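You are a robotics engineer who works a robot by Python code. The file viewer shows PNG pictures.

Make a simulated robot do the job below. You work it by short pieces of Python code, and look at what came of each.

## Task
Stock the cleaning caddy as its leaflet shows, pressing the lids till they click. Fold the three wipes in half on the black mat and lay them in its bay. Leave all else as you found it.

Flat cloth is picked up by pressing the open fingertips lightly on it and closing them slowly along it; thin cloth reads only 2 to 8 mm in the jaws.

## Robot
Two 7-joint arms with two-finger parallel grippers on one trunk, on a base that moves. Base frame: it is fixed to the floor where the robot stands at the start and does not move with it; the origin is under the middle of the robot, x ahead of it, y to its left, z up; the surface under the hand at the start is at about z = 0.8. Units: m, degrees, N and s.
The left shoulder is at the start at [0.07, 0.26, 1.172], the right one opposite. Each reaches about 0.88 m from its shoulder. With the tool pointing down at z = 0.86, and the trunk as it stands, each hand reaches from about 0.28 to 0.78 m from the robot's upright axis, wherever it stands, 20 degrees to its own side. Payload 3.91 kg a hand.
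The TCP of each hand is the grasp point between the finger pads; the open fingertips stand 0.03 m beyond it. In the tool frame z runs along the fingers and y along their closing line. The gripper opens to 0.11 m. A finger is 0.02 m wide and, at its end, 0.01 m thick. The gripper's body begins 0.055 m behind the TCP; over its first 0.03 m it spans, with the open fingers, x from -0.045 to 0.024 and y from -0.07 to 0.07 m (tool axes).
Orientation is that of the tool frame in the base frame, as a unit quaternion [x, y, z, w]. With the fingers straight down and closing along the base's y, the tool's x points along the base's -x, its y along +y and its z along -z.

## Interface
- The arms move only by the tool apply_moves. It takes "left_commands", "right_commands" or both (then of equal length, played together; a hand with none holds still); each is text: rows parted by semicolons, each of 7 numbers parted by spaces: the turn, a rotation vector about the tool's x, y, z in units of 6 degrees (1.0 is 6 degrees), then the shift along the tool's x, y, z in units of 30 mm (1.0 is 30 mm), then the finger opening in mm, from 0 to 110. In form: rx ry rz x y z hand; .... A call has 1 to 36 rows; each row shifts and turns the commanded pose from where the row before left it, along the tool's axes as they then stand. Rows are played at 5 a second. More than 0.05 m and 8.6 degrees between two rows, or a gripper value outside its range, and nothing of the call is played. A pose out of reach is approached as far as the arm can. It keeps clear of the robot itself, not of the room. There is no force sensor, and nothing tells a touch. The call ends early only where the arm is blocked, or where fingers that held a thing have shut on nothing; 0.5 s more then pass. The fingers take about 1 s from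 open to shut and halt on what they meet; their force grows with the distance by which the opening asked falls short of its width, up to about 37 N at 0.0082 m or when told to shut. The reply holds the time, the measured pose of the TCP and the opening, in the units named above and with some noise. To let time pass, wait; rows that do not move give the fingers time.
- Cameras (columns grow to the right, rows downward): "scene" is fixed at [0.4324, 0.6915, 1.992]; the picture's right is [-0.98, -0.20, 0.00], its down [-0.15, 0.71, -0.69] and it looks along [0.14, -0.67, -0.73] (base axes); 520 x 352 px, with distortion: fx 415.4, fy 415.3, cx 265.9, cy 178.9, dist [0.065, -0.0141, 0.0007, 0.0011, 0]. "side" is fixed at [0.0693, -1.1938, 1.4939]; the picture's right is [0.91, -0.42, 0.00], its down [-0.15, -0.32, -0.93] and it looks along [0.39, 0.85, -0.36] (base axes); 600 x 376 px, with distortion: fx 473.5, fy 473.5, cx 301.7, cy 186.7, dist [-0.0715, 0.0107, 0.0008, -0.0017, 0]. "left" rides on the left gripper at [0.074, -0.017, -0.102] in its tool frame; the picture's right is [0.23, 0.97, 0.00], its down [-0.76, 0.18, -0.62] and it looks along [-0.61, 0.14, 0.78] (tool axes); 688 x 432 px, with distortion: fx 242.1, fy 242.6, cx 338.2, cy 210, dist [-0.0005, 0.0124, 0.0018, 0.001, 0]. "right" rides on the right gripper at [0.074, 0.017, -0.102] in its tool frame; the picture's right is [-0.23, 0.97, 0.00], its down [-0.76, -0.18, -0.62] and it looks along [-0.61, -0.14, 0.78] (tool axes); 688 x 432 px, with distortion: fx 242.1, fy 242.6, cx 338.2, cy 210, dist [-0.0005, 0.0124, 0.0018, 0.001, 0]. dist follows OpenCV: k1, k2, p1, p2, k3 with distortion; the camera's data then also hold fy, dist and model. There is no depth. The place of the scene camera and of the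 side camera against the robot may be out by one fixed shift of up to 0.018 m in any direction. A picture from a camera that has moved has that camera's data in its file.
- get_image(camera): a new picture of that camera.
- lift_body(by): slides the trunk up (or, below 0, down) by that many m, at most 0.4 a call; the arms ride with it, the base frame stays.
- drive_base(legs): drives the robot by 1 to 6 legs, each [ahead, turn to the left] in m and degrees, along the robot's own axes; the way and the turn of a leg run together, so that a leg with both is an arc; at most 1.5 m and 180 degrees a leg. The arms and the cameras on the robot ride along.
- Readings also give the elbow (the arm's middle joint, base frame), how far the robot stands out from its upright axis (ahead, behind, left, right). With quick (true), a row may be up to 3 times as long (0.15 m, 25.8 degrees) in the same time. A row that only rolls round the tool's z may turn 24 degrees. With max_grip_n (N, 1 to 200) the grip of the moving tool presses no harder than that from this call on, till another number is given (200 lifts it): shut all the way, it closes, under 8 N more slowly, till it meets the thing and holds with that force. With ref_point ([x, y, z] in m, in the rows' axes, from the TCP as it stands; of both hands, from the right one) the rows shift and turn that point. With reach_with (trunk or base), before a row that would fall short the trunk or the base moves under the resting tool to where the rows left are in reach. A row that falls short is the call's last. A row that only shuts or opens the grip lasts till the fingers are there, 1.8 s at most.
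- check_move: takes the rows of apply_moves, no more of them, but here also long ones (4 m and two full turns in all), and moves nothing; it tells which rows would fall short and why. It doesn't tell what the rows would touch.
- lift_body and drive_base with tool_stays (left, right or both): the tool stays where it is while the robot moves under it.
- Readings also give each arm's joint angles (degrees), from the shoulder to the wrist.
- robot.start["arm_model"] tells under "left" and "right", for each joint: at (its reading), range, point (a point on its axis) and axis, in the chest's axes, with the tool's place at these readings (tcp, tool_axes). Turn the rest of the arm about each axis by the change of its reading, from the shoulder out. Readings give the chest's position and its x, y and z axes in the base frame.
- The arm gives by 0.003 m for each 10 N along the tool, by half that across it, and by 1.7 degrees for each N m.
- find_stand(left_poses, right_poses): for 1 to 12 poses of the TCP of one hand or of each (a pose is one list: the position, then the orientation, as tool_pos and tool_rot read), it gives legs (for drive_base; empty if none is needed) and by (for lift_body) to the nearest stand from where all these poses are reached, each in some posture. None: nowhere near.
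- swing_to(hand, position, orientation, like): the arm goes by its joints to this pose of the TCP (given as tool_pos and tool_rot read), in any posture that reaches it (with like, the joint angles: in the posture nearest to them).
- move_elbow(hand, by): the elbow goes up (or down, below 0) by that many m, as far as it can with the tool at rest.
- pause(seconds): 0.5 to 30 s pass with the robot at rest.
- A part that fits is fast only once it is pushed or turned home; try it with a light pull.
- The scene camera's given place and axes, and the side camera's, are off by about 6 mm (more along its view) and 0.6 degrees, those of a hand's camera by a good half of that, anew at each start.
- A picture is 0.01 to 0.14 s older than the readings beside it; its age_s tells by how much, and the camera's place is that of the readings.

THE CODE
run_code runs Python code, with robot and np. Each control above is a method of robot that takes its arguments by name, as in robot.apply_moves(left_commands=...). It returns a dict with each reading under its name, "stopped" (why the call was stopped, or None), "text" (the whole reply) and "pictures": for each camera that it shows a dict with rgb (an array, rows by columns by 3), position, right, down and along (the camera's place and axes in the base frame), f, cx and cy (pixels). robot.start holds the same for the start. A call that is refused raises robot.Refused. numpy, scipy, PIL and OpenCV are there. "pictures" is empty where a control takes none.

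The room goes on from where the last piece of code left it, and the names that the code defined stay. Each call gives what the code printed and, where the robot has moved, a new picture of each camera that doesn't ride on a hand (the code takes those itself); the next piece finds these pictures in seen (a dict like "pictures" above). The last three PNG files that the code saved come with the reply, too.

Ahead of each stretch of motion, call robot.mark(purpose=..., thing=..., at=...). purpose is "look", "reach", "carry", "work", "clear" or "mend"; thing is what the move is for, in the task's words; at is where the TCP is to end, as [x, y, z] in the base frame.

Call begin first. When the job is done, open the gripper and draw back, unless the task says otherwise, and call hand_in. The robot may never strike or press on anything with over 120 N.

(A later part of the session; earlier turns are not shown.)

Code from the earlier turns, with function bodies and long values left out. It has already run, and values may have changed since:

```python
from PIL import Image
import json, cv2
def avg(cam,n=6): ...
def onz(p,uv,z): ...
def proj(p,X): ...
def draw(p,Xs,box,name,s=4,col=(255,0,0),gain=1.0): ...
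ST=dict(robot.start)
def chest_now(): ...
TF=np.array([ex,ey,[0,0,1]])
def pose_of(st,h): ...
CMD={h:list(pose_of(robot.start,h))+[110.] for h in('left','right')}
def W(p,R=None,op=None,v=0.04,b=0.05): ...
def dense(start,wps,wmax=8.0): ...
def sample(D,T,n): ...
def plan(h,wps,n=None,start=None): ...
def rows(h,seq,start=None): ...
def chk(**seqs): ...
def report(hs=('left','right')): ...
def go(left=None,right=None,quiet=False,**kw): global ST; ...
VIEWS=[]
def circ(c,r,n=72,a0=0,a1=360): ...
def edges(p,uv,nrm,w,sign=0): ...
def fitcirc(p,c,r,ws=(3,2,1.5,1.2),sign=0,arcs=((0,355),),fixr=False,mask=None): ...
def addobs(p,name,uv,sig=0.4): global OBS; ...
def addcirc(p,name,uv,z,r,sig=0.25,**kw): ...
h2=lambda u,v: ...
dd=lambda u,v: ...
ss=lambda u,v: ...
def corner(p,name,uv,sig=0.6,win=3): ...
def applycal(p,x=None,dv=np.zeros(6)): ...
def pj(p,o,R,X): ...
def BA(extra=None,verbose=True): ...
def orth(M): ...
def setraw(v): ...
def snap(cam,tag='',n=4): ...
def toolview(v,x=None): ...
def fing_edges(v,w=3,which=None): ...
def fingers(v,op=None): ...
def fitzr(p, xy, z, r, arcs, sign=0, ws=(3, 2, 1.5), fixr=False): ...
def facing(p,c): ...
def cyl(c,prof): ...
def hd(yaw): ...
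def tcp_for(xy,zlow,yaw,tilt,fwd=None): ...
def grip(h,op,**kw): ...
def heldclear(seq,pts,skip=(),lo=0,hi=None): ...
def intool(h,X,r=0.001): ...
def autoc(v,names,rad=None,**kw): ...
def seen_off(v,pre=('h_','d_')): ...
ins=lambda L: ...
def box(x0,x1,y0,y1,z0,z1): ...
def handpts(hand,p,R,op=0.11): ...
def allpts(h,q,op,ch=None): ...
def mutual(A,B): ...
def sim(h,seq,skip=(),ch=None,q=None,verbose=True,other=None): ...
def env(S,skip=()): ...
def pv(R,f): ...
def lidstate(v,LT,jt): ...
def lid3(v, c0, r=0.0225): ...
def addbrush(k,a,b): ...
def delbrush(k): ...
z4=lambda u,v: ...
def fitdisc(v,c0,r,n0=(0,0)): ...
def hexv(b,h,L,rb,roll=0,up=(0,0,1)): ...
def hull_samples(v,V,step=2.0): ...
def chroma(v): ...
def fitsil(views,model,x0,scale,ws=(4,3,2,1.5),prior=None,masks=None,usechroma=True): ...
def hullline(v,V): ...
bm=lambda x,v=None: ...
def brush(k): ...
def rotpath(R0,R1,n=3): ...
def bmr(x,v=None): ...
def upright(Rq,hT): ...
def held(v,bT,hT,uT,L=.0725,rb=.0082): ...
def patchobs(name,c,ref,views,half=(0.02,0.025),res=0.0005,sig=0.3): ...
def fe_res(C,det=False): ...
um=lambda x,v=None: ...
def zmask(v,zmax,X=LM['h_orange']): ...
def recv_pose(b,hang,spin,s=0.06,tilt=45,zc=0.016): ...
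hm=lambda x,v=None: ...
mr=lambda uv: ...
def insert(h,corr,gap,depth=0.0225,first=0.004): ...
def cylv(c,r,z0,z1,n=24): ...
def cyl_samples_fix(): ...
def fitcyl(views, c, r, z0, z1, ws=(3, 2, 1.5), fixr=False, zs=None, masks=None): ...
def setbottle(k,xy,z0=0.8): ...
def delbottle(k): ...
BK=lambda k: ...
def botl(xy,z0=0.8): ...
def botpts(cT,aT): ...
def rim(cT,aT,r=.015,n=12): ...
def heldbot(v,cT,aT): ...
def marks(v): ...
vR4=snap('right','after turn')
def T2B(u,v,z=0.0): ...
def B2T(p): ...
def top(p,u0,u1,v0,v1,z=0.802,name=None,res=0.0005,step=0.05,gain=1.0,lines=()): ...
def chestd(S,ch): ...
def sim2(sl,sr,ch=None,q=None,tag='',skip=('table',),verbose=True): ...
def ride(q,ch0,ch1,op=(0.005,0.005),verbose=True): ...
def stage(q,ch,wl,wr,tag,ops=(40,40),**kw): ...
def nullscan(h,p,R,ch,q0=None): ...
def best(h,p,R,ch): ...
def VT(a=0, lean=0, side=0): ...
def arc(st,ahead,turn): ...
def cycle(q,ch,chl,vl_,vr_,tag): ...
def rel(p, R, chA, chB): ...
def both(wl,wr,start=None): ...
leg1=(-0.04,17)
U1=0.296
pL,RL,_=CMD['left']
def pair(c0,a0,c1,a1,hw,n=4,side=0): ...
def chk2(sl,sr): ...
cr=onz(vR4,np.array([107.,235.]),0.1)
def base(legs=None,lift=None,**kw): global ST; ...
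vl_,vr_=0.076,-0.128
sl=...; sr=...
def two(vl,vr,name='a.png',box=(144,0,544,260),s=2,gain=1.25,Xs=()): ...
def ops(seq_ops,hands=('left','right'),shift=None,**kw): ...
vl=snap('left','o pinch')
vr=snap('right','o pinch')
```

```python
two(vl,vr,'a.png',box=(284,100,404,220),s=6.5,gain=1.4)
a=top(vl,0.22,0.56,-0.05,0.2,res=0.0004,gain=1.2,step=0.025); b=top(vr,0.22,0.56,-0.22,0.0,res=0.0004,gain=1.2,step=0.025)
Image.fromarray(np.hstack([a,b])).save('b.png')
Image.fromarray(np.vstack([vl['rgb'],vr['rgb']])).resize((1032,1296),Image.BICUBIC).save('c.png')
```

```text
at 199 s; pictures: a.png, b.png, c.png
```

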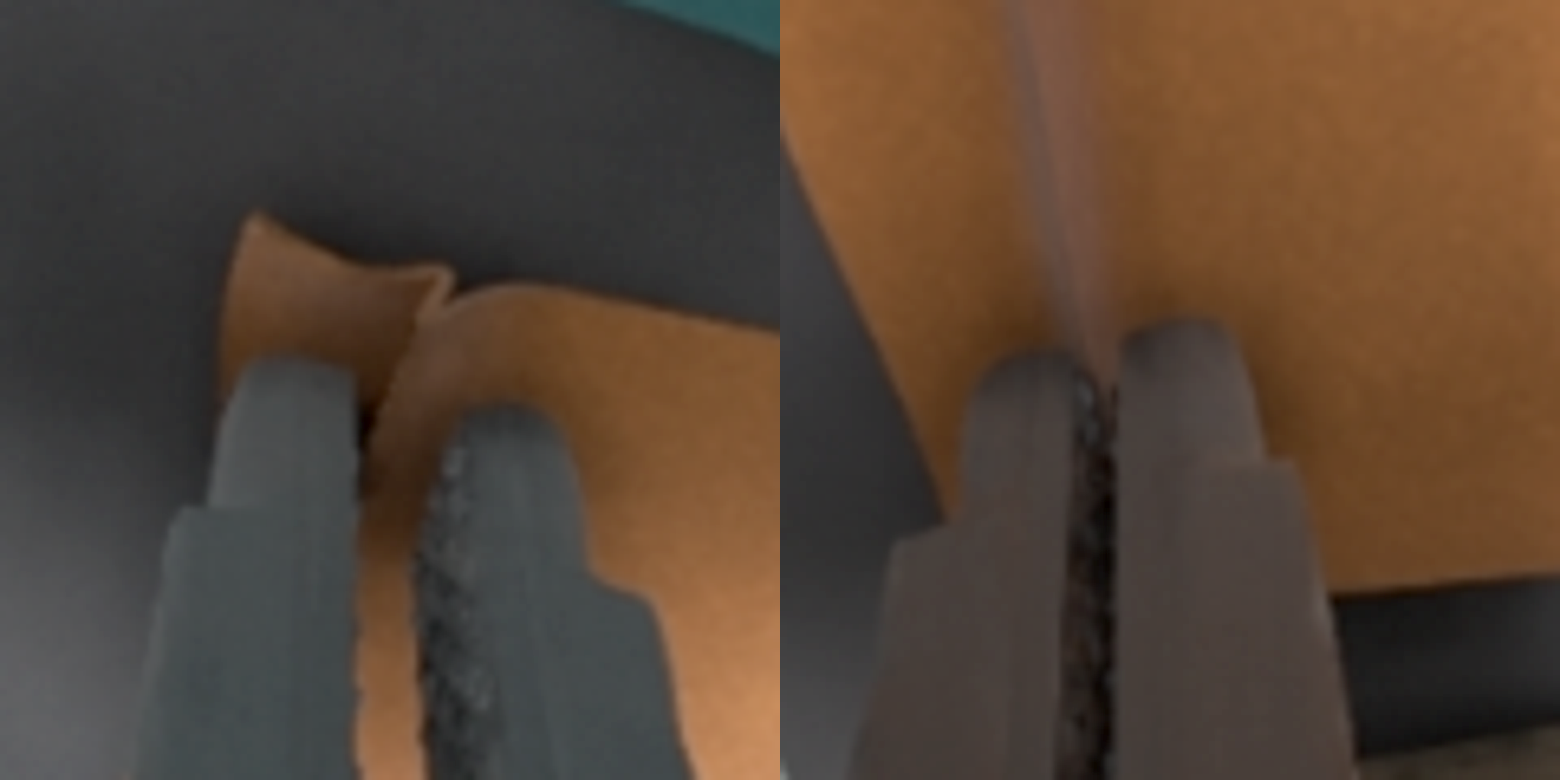

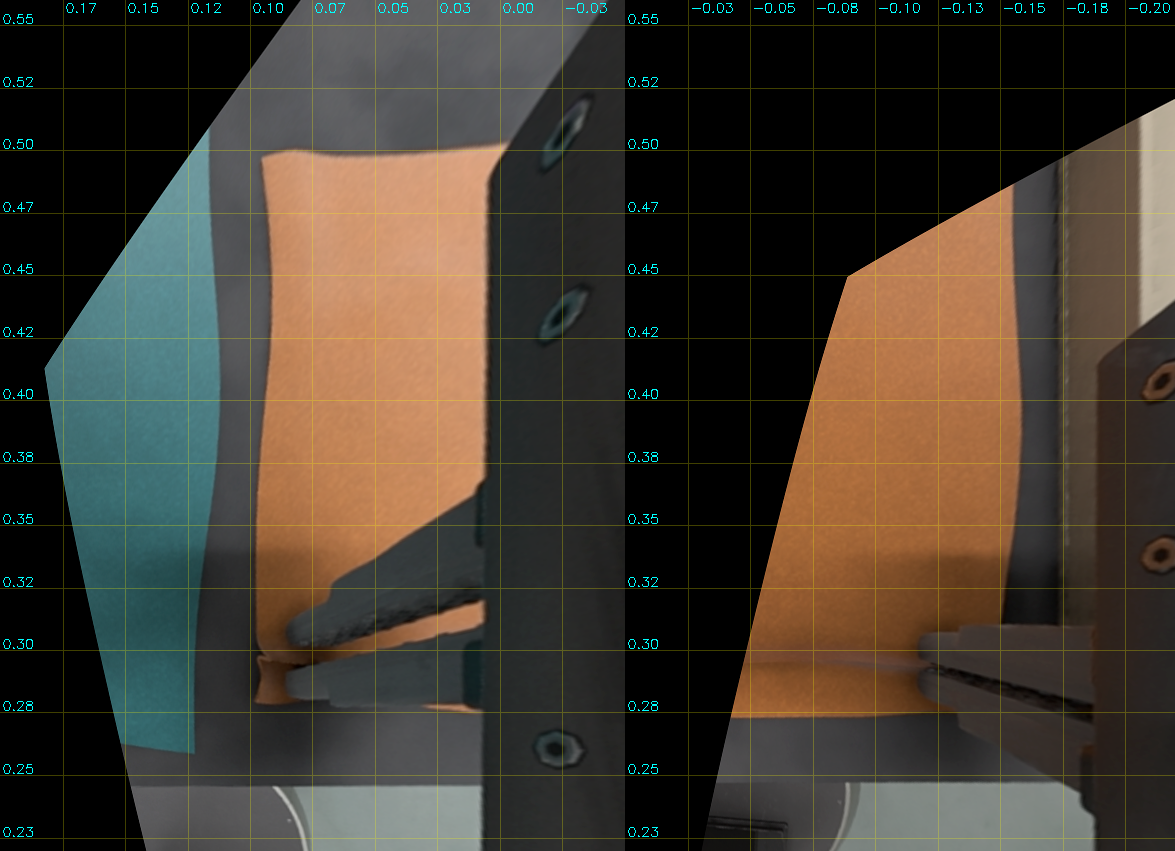

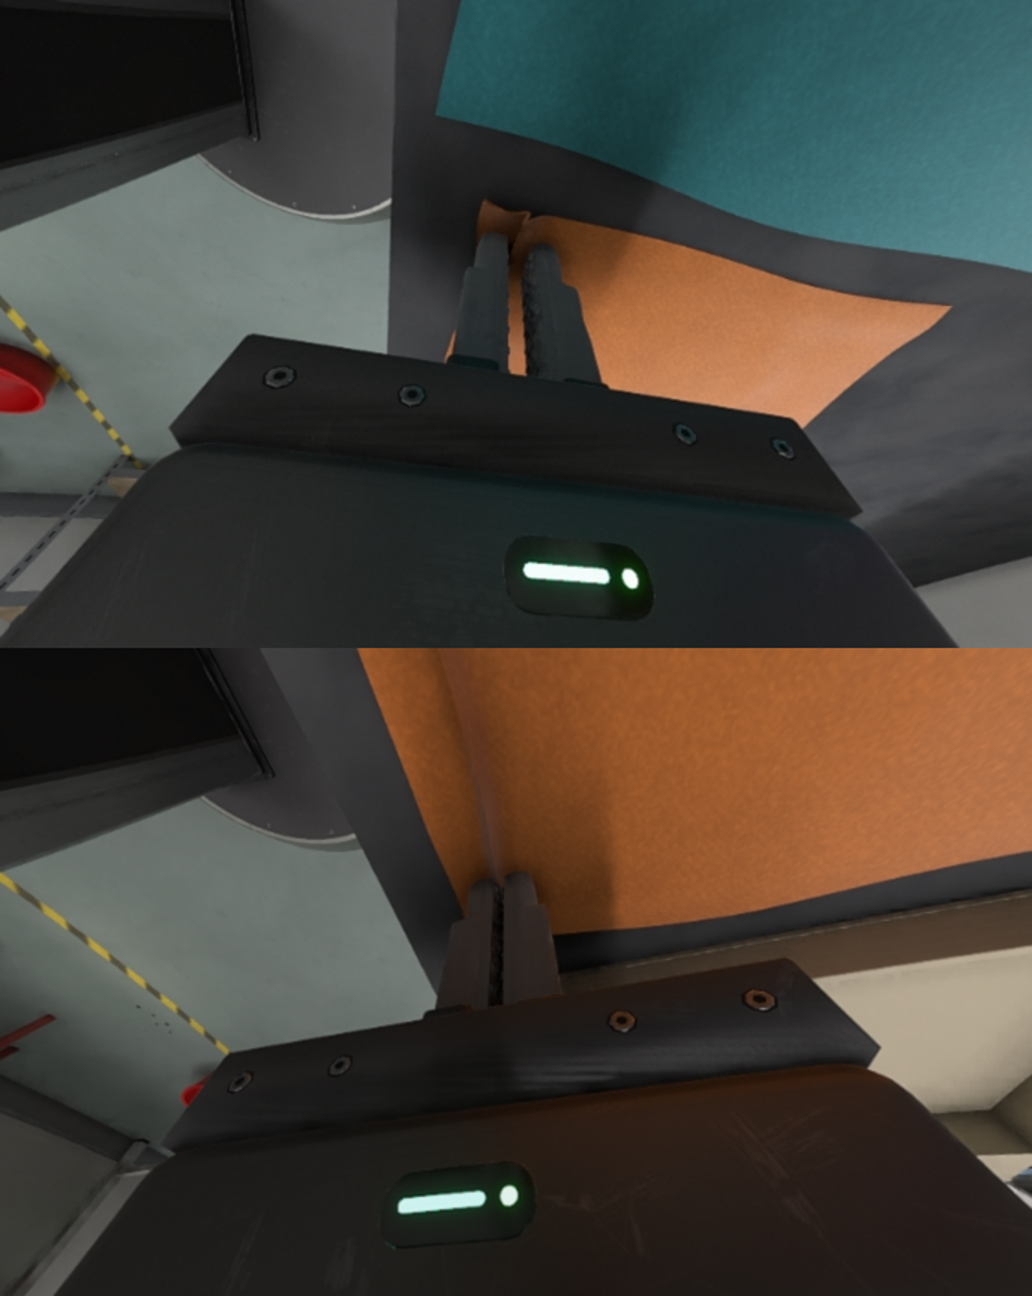

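```python
robot.mark(purpose='work',thing='orange wipe (fold in half)',at=T2B(0.444,vl_,0.838).tolist())
def arcw(v_,u0,pts,v=0.018): return [W(T2B(u0+du,v_,z),v=v,b=0.015) for du,z in pts]
A1=[(0.010,0.858),(0.040,0.886),(0.078,0.895)]
sl,sr=both(arcw(vl_,0.297,A1),arcw(vr_,0.294,A1))
go(left=sl,right=sr)
vl=snap('left','o apex'); vr=snap('right','o apex'); two(vl,vr)
vd=snap('side','o apex'); draw(vd,[],(150,200,330,330),'b.png',6,gain=1.2);
```

```text
left pos [0.38   0.0402 0.8961] err mm [-0.6  0.5  1.1] deg [-0.01 -0.16 -0.09] open 0.0018 q [95.7, 12.2, -114.0, 118.7, -67.3, -5.9, 108.8] armclear [('shelf', 175), ('table', 193)]
right pos [ 0.3574 -0.1623  0.896 ] err mm [-0.6  0.8  1. ] deg [ 0.    0.   -0.18] open 0.0024 q [95.9, 12.5, -114.2, 115.8, -66.9, -4.5, -83.5] armclear [('shelf', 163), ('baywall', 167)]
t 201.3 chest [-0.0387, 0.0132, 1.2309] base [-0.0398, 0.0084, -10.5] stopped None
at 201 s; pictures: scene, side, a.png, b.png
```

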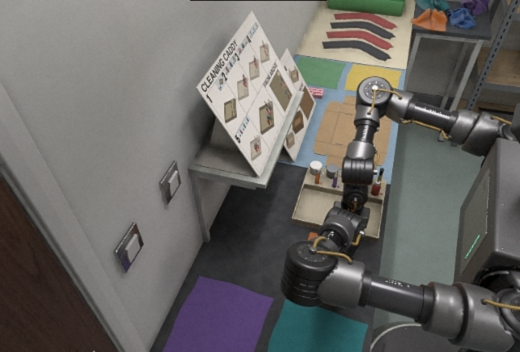

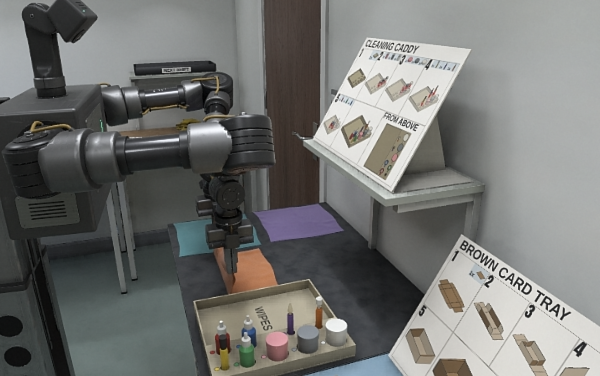

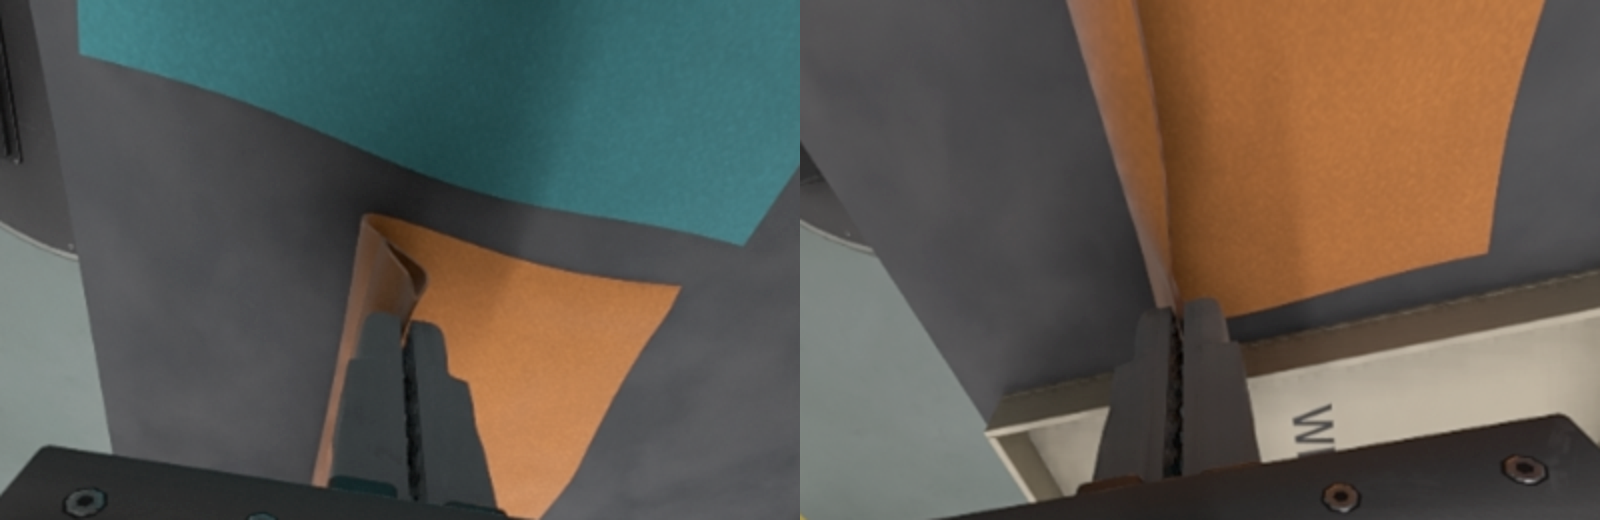

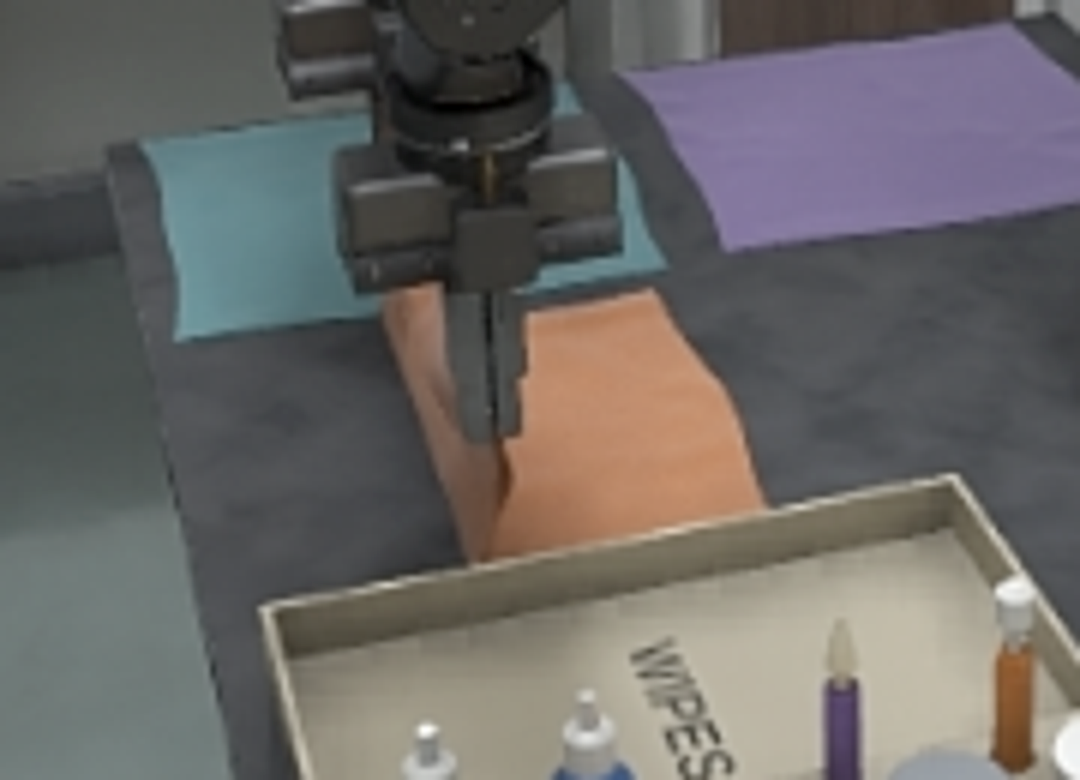

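```python
two(vl,vr,'a.png',box=(284,80,404,220),s=6.5,gain=1.4)
a=top(vl,0.3,0.56,-0.05,0.15,res=0.0004,gain=1.2,step=0.02); b=top(vr,0.3,0.56,-0.22,0.0,res=0.0004,gain=1.2,step=0.02)
Image.fromarray(np.hstack([a,b])).save('b.png')
```

```text
at 201 s; pictures: a.png, b.png
```

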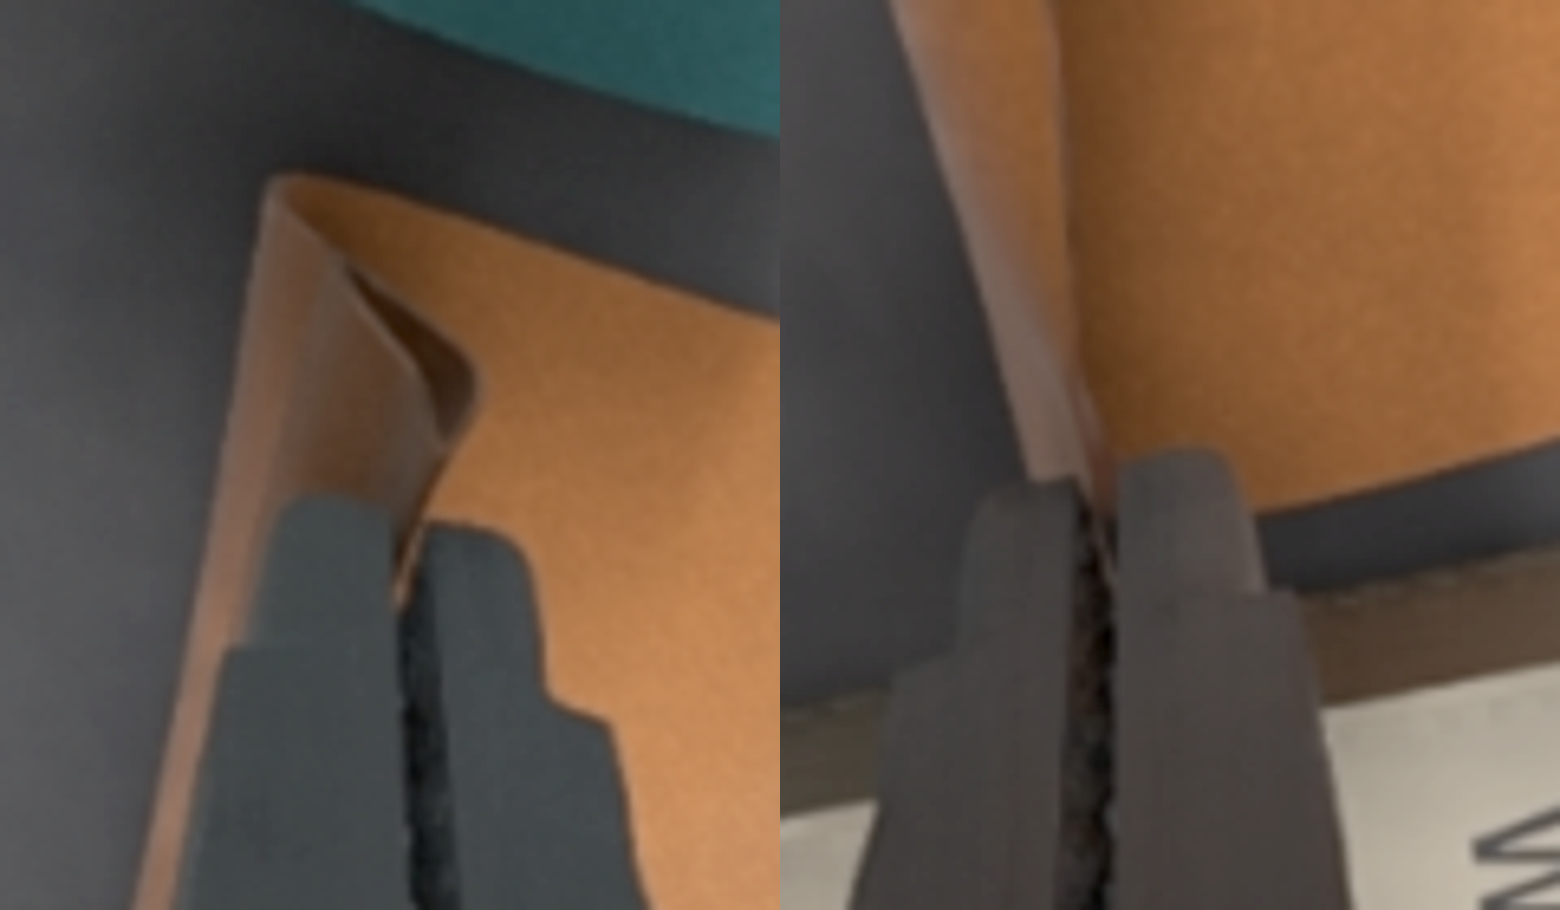

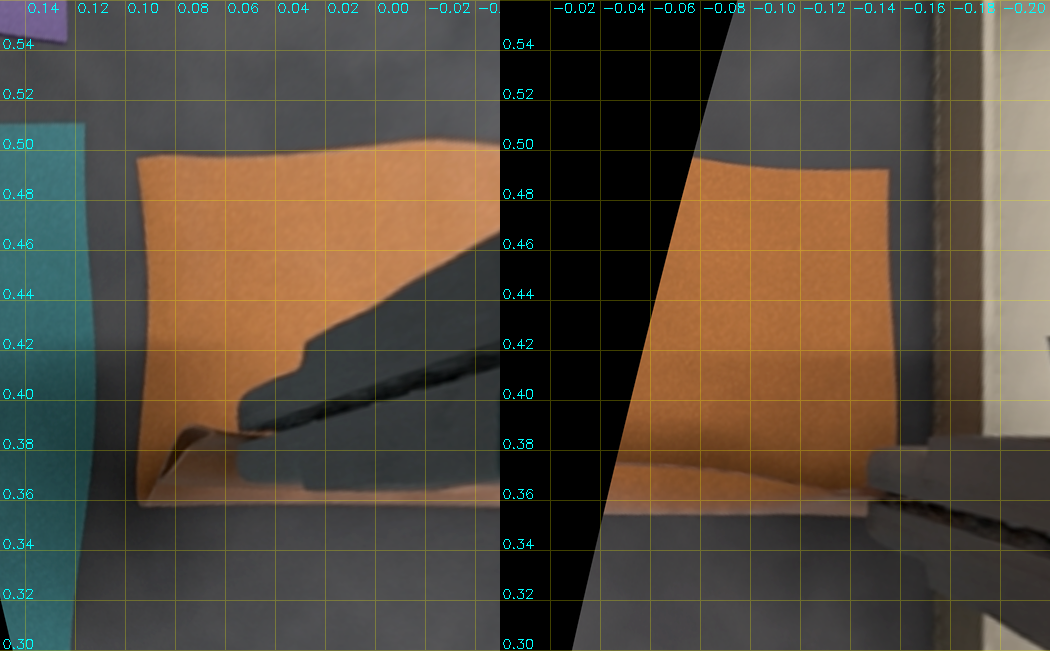

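```python
A2=[(0.118,0.884),(0.145,0.859),(0.155,0.8375)]
sl,sr=both(arcw(vl_,0.297,A2,v=0.016),arcw(vr_,0.293,A2,v=0.016))
go(left=sl,right=sr)
vl=snap('left','o laid'); vr=snap('right','o laid'); two(vl,vr)
def tops(vl,vr,u0,u1,vls,vrs,name='b.png',z=0.803,res=0.0004,step=0.02):
    Image.fromarray(np.hstack([top(vl,u0,u1,*vls,z=z,res=res,gain=1.2,step=step),top(vr,u0,u1,*vrs,z=z,res=res,gain=1.2,step=step)])).save(name)
tops(vl,vr,0.3,0.56,(-0.05,0.15),(-0.22,0.0))
```

```text
left pos [0.456  0.0329 0.8388] err mm [-1.2  0.6  1.3] deg [-0.01 -0.16 -0.18] open 0.0018 q [89.5, 11.9, -117.3, 97.4, -62.9, -4.0, 89.3] armclear [('shelf', 115), ('rails', 135)]
right pos [ 0.4333 -0.1695  0.8382] err mm [-0.4  0.8  0.7] deg [-0.16  0.01 -0.09] open 0.0024 q [90.3, 9.2, -118.9, 93.2, -61.3, -1.3, -101.1] armclear [('shelf', 95), ('baywall', 112)]
t 203.2 chest [-0.0393, 0.0134, 1.2314] base [-0.0398, 0.0084, -10.5] stopped None
at 203 s; pictures: scene, side, a.png, b.png
```

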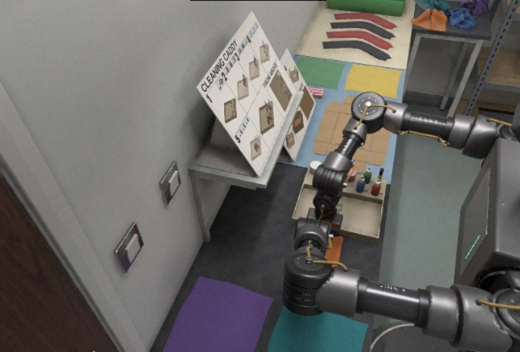

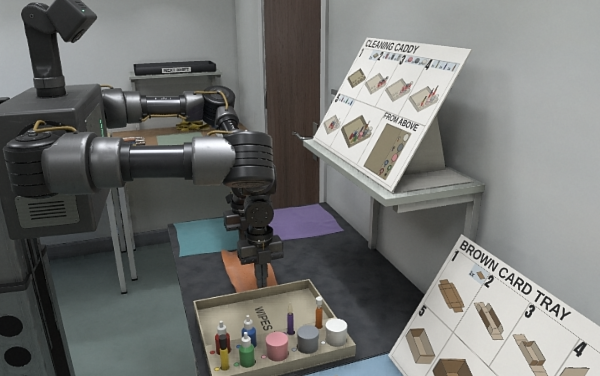

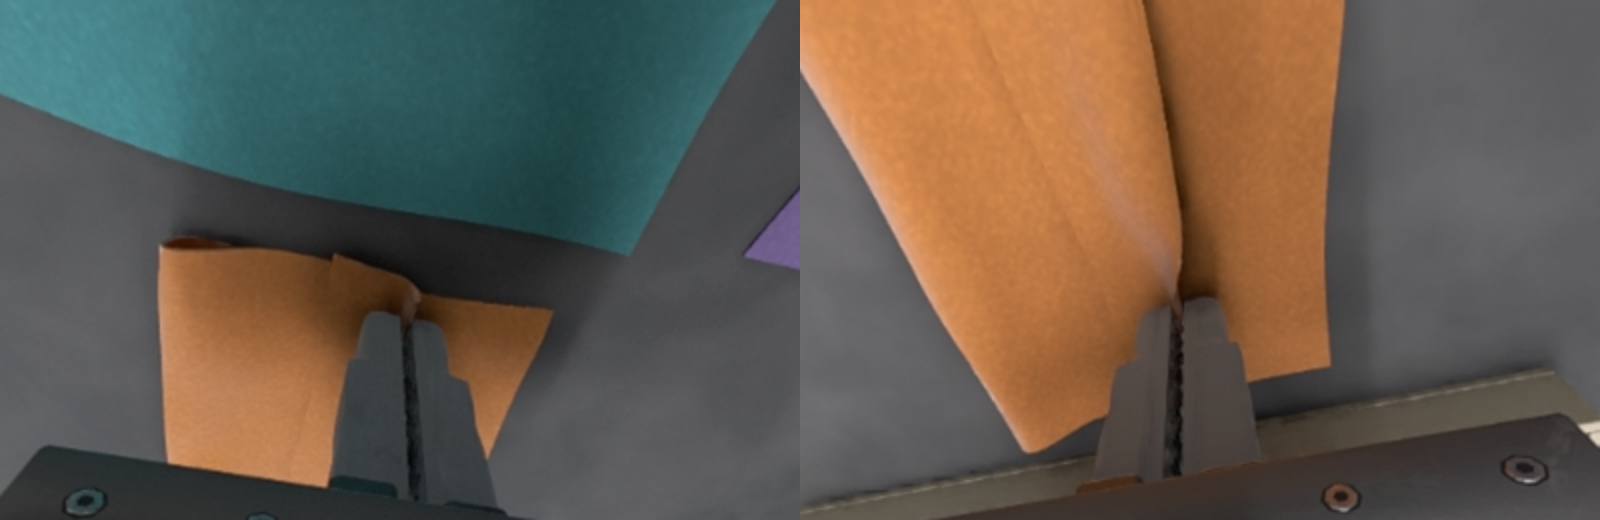

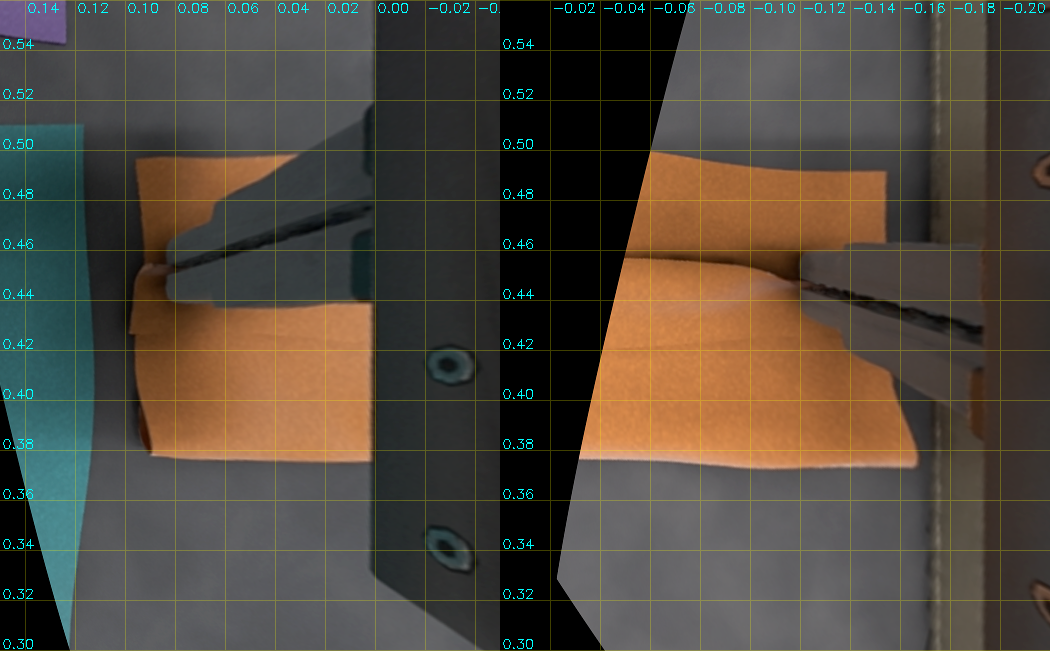

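```python
def stroke(h,du=0.042,op=40):
    p=CMD[h][0]; U=T2B(1,0)
    return [(p+U*a+[0,0,dz],CMD[h][1],o) for a,dz,o in((0.001,0,8),(0.005,0,14),(0.012,-0.0005,20),(0.021,-0.0005,24),(0.031,-0.0005,28),(0.041,0,32),(0.049,0.004,36),(0.052,0.014,op),(0.048,0.028,op),(0.036,0.040,op),(0.018,0.046,op),(0.0,0.047,op),(-0.010,0.047,op))]
robot.mark(purpose='work',thing='orange wipe (let go and smooth the edge out)',at=(CMD['left'][0]+T2B(0.045,0)).tolist())
sl,sr=stroke('left'),stroke('right'); sim2(sl,sr); chk2(sl,sr)
go(left=sl,right=sr)
vl=snap('left','o released'); vr=snap('right','o released'); two(vl,vr)
tops(vl,vr,0.3,0.56,(-0.05,0.15),(-0.22,0.0))
```

```text
13 rows mutual 51
    l [  94   13 -114  103  -66   -1   94] err 0.0002 jm (18, 5) step 5 [('shelf', 80), ('rails', 98), ('leaflet', 106)]
    r [  95   11 -116  100  -64    1  -97] err 0.0002 jm (20, 5) step 5 [('baywall', 36), ('shelf', 51), ('leaflet', 76)]
every row is in reach
left pos [0.4467 0.0343 0.8849] err mm [-0.5  1.   0.4] deg [-0.32  0.02 -0.09] open 0.0403 q [95.1, 13.3, -115.3, 104.3, -65.1, -1.1, 94.4] armclear [('shelf', 123), ('leaflet', 146)]
right pos [ 0.4228 -0.1682  0.8847] err mm [-0.9  1.2  0.2] deg [ 0.    0.   -0.18] open 0.0403 q [95.0, 11.1, -115.4, 100.2, -65.1, 0.7, -96.5] armclear [('shelf', 104), ('leaflet', 124)]
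t 207.4 chest [-0.0386, 0.0132, 1.2299] base [-0.0398, 0.0084, -10.5] stopped None
at 207 s; pictures: scene, side, a.png, b.png
```

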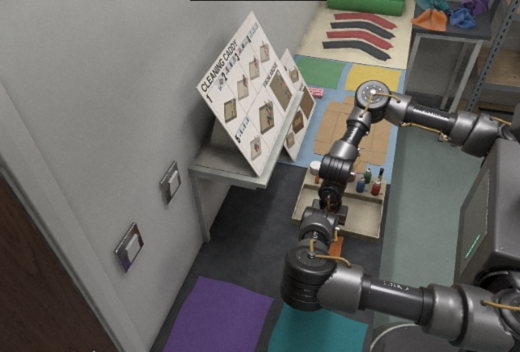

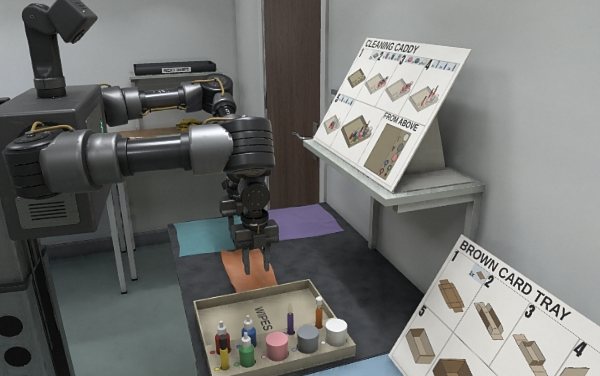

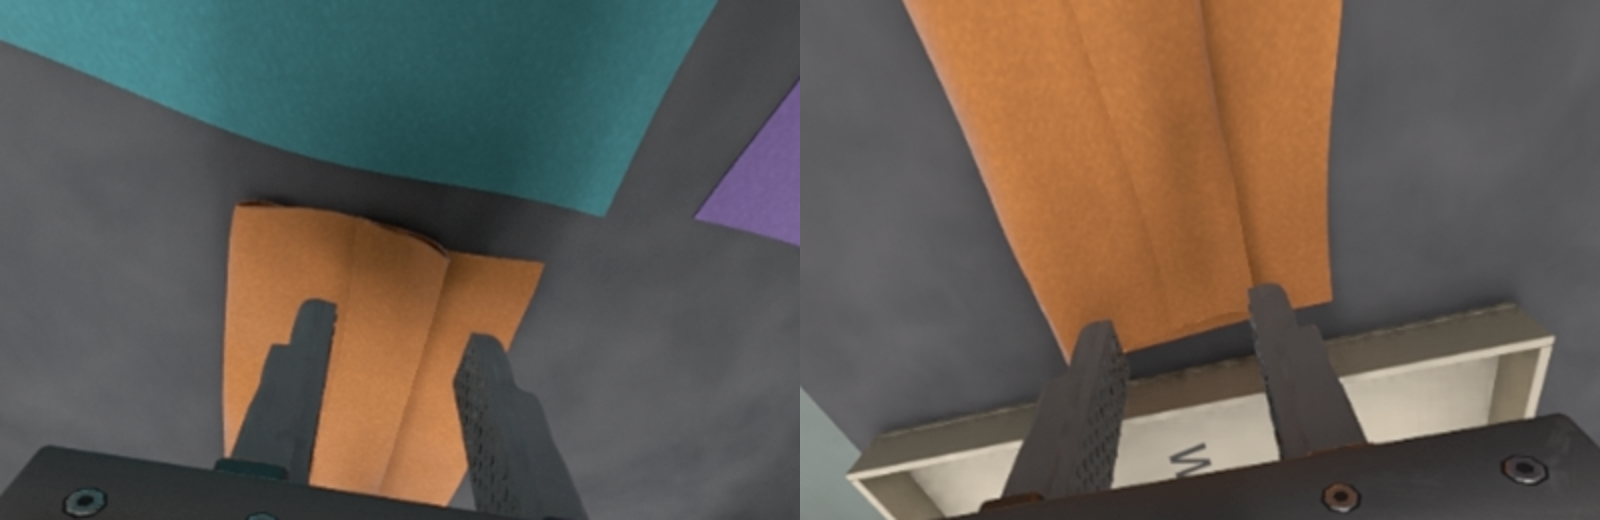

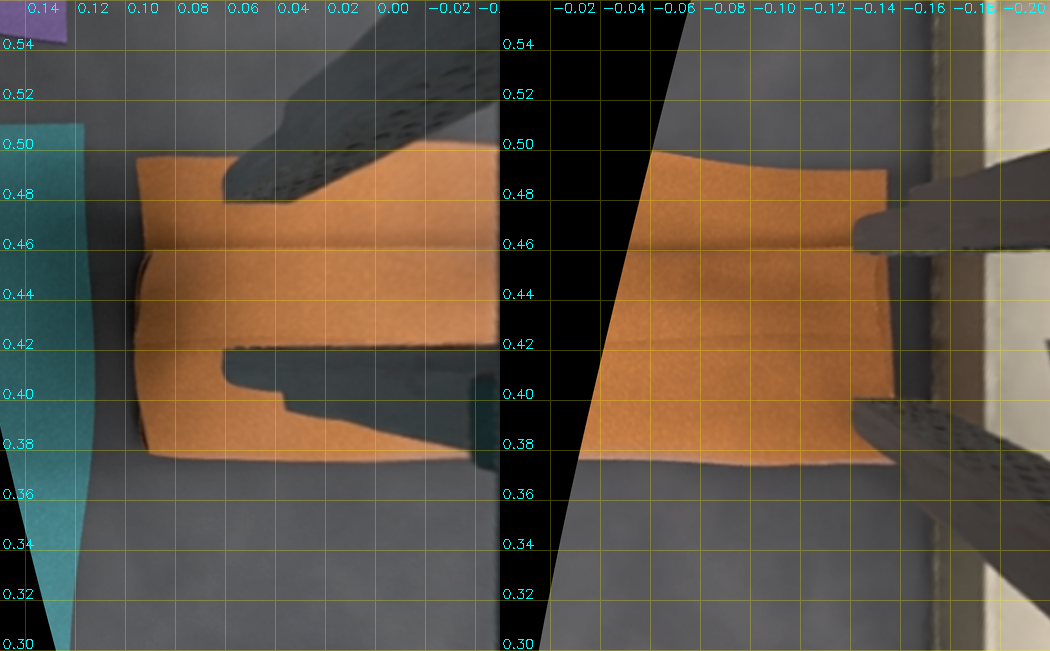

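```python
V={v['tag']+v['cam'][0]:v for v in VIEWS if v['cam'] in CMD}
a=draw(avg('left',8)|{k:vl[k] for k in('position','right','down','along')},[],(250,88,430,148),None,8,gain=1.6)
b=draw(V['o laidl'],[],(215,108,395,168),None,8,gain=1.6)
c=draw(V['o pinchl'],[],(280,118,460,178),None,8,gain=1.6)
Image.fromarray(np.vstack([a,b,c])).save('a.png')
# side profiles: cut the rays with the plane of the wipe's left edge
def prof(v,v0,u0,u1,z0,z1,res=0.0001):
    us=np.arange(u0,u1,res); zs=np.arange(z1,z0,-res); U,Z=np.meshgrid(us,zs)
    uv=proj(v,np.c_[U.ravel(),np.full(U.size,v0),Z.ravel()]@TF)
    im=cv2.remap(v['rgb'],uv[:,0].reshape(U.shape).astype(np.float32),uv[:,1].reshape(U.shape).astype(np.float32),cv2.INTER_CUBIC)
    return np.clip(255*(im/255.)**(1/1.6),0,255).astype(np.uint8)
Image.fromarray(np.vstack([prof(v,0.094,0.365,0.505,0.79,0.825) for v in(vl,V['o laidl'])])).save('b.png')
```

```text
at 207 s; pictures: a.png, b.png
```

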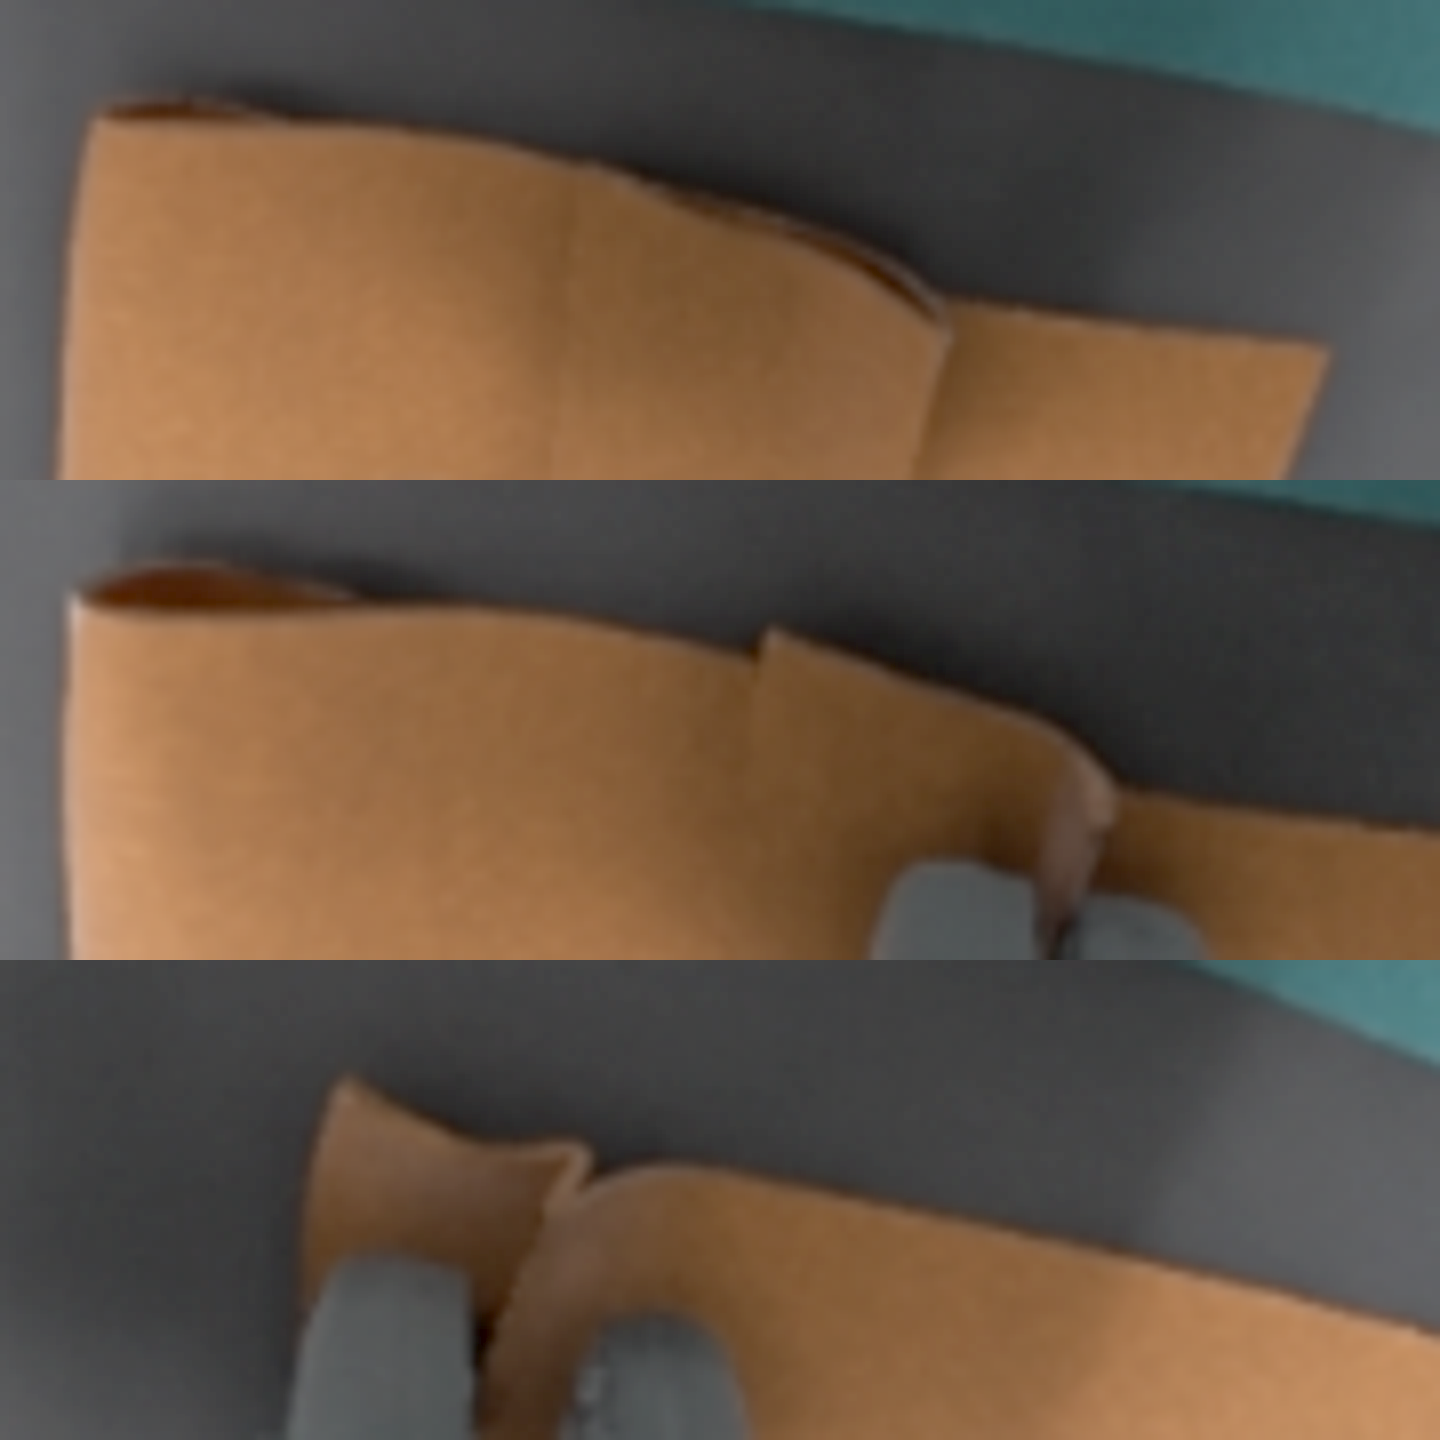

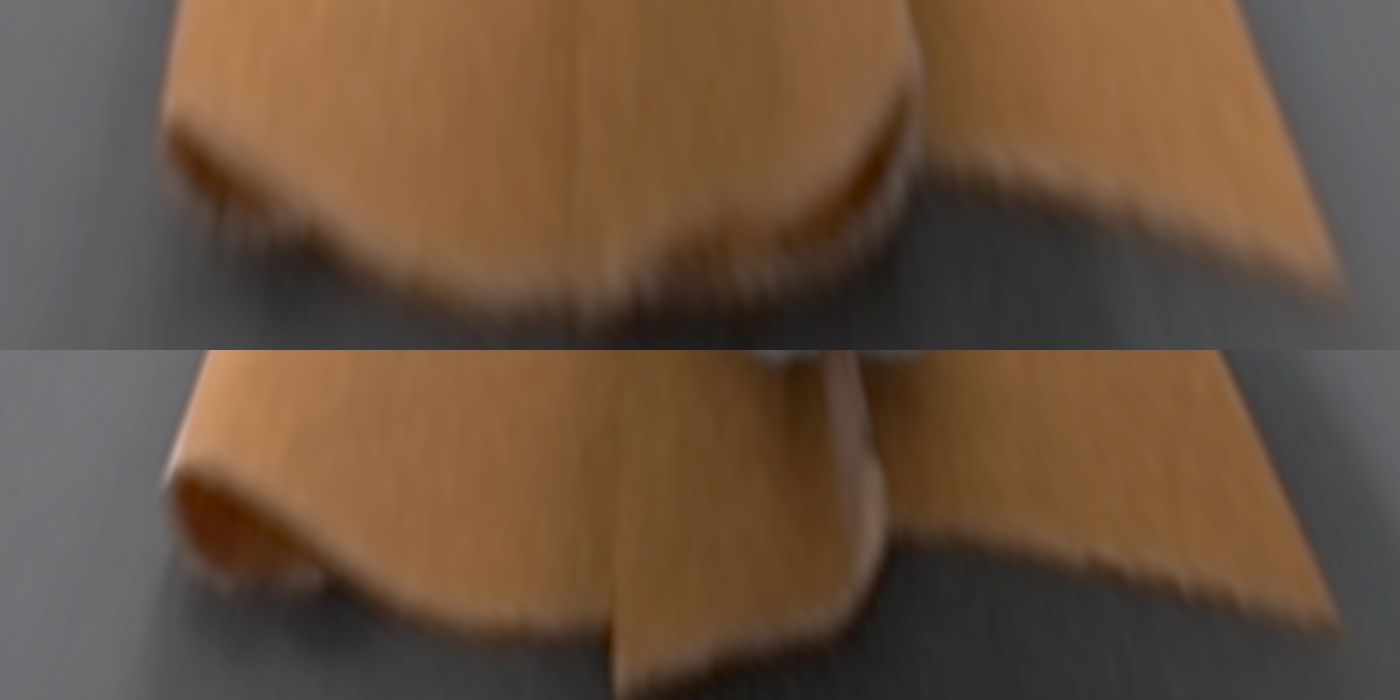

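```python
def tip_tcp(u,v,z,R,op,far=True):
    # TCP for which the pad edge of the far (or near) fingertip is at table coords (u,v,z)
    y=R[:,1]*np.sign(R[:,1]@T2B(1,0))*(1 if far else -1)
    return T2B(u,v,z)-0.03*R[:,2]-y*op/2000
Rc2=VT(0,-3.5); print(Rc2[:,2])
vl_,vr_=0.069,-0.127; ucl,ucr=0.377,0.3745; d2=0.024
gl=tip_tcp(ucl+d2,vl_,0.8012,Rc2,34); gr=tip_tcp(ucr+d2,vr_,0.8012,Rc2,34)
w2=lambda g:[W(g+T2B(0.012,0,0.03),Rc2,34,v=0.025,b=0.015),W(g+[0,0,0.008],v=0.012,b=0.002),W(g,v=0.004)]
sl,sr=both(w2(gl),w2(gr)); sim2(sl,sr)
robot.mark(purpose='mend',thing='orange wipe (take it by the crease to let the hem drop open)',at=gl.tolist())
go(left=sl,right=sr)
vl=snap('left','o touch2'); vr=snap('right','o touch2'); two(vl,vr,box=(244,60,444,220),s=4,gain=1.4)
```

```text
[ 0.0608 -0.0059 -0.9981]
 7 rows mutual 42
    l [  88    9 -119  112  -64  -15  105] err 0.0001 jm (18, 5) step 4 [('shelf', 128), ('leaflet', 152), ('rails', 152)]
    r [  89   11 -119  110  -63  -14  -88] err 0.0001 jm (19, 5) step 5 [('baywall', 37), ('shelf', 113), ('leaflet', 133)]
left pos [0.3865 0.033  0.8315] err mm [-0.6  0.9  1.4] deg [-0.31  0.11 -0.02] open 0.0339 q [87.7, 10.1, -117.8, 112.1, -65.0, -15.7, 104.6] armclear [('table', 128), ('shelf', 173)]
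right pos [ 0.3654 -0.1618  0.8314] err mm [-0.4  1.   1.3] deg [-0.07  0.01 -0.1 ] open 0.0339 q [88.9, 10.8, -119.2, 110.1, -62.6, -14.3, -87.7] armclear [('baywall', 105), ('table', 129)]
t 209.3 chest [-0.039, 0.0133, 1.231] base [-0.0398, 0.0084, -10.5] stopped None
at 209 s; pictures: scene, side, a.png
```

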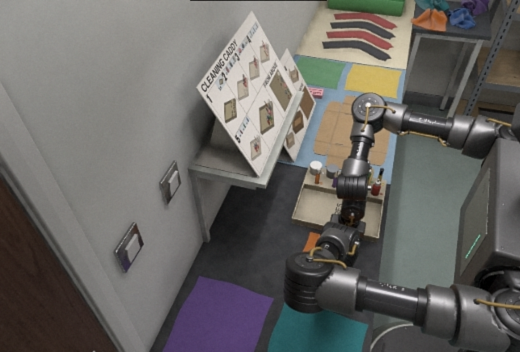

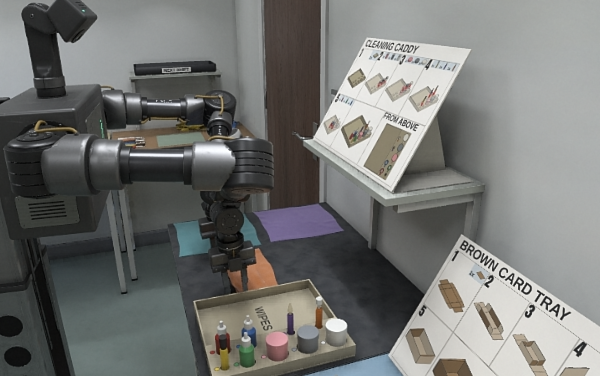

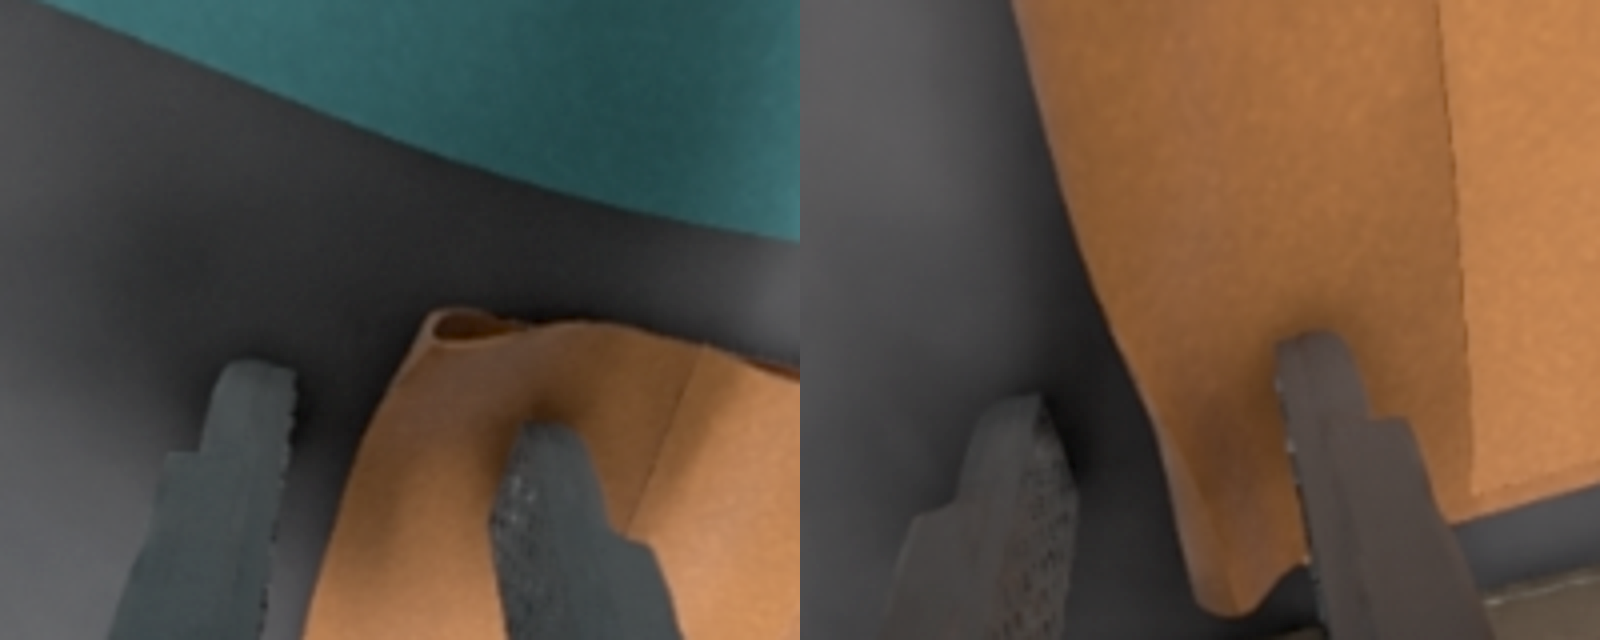

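```python
def sweep(opens,far=True,**kw):
    S={}
    for h in CMD:
        p,R,o0=CMD[h]; y=R[:,1]*np.sign(R[:,1]@T2B(1,0))*(1 if far else -1)
        S[h]=[(p+y*(o0-max(o,4))/2000,R,o) for o in opens]
    return go(**S,**kw)
sweep([30,26,22,18,14,10,6,0,0])
vl=snap('left','o pinch2'); vr=snap('right','o pinch2'); two(vl,vr,box=(244,60,444,220),s=4,gain=1.4)
tops(vl,vr,0.3,0.56,(-0.05,0.15),(-0.22,0.0))
```

```text
left pos [0.4012 0.0314 0.8321] err mm [-0.8  0.8  1.1] deg [-0.16 -0.06 -0.1 ] open 0.0024 q [88.0, 10.5, -117.5, 109.4, -64.7, -14.4, 101.8] armclear [('table', 129), ('shelf', 161)]
right pos [ 0.3795 -0.1618  0.8334] err mm [-1.2  2.4  2.4] deg [ 0.01  0.09 -0.1 ] open 0.0021 q [89.2, 10.7, -118.8, 107.3, -62.4, -12.5, -90.1] armclear [('baywall', 107), ('table', 130)]
t 211.3 chest [-0.039, 0.0135, 1.2309] base [-0.0398, 0.0084, -10.5] stopped None
at 211 s; pictures: scene, side, a.png, b.png
```

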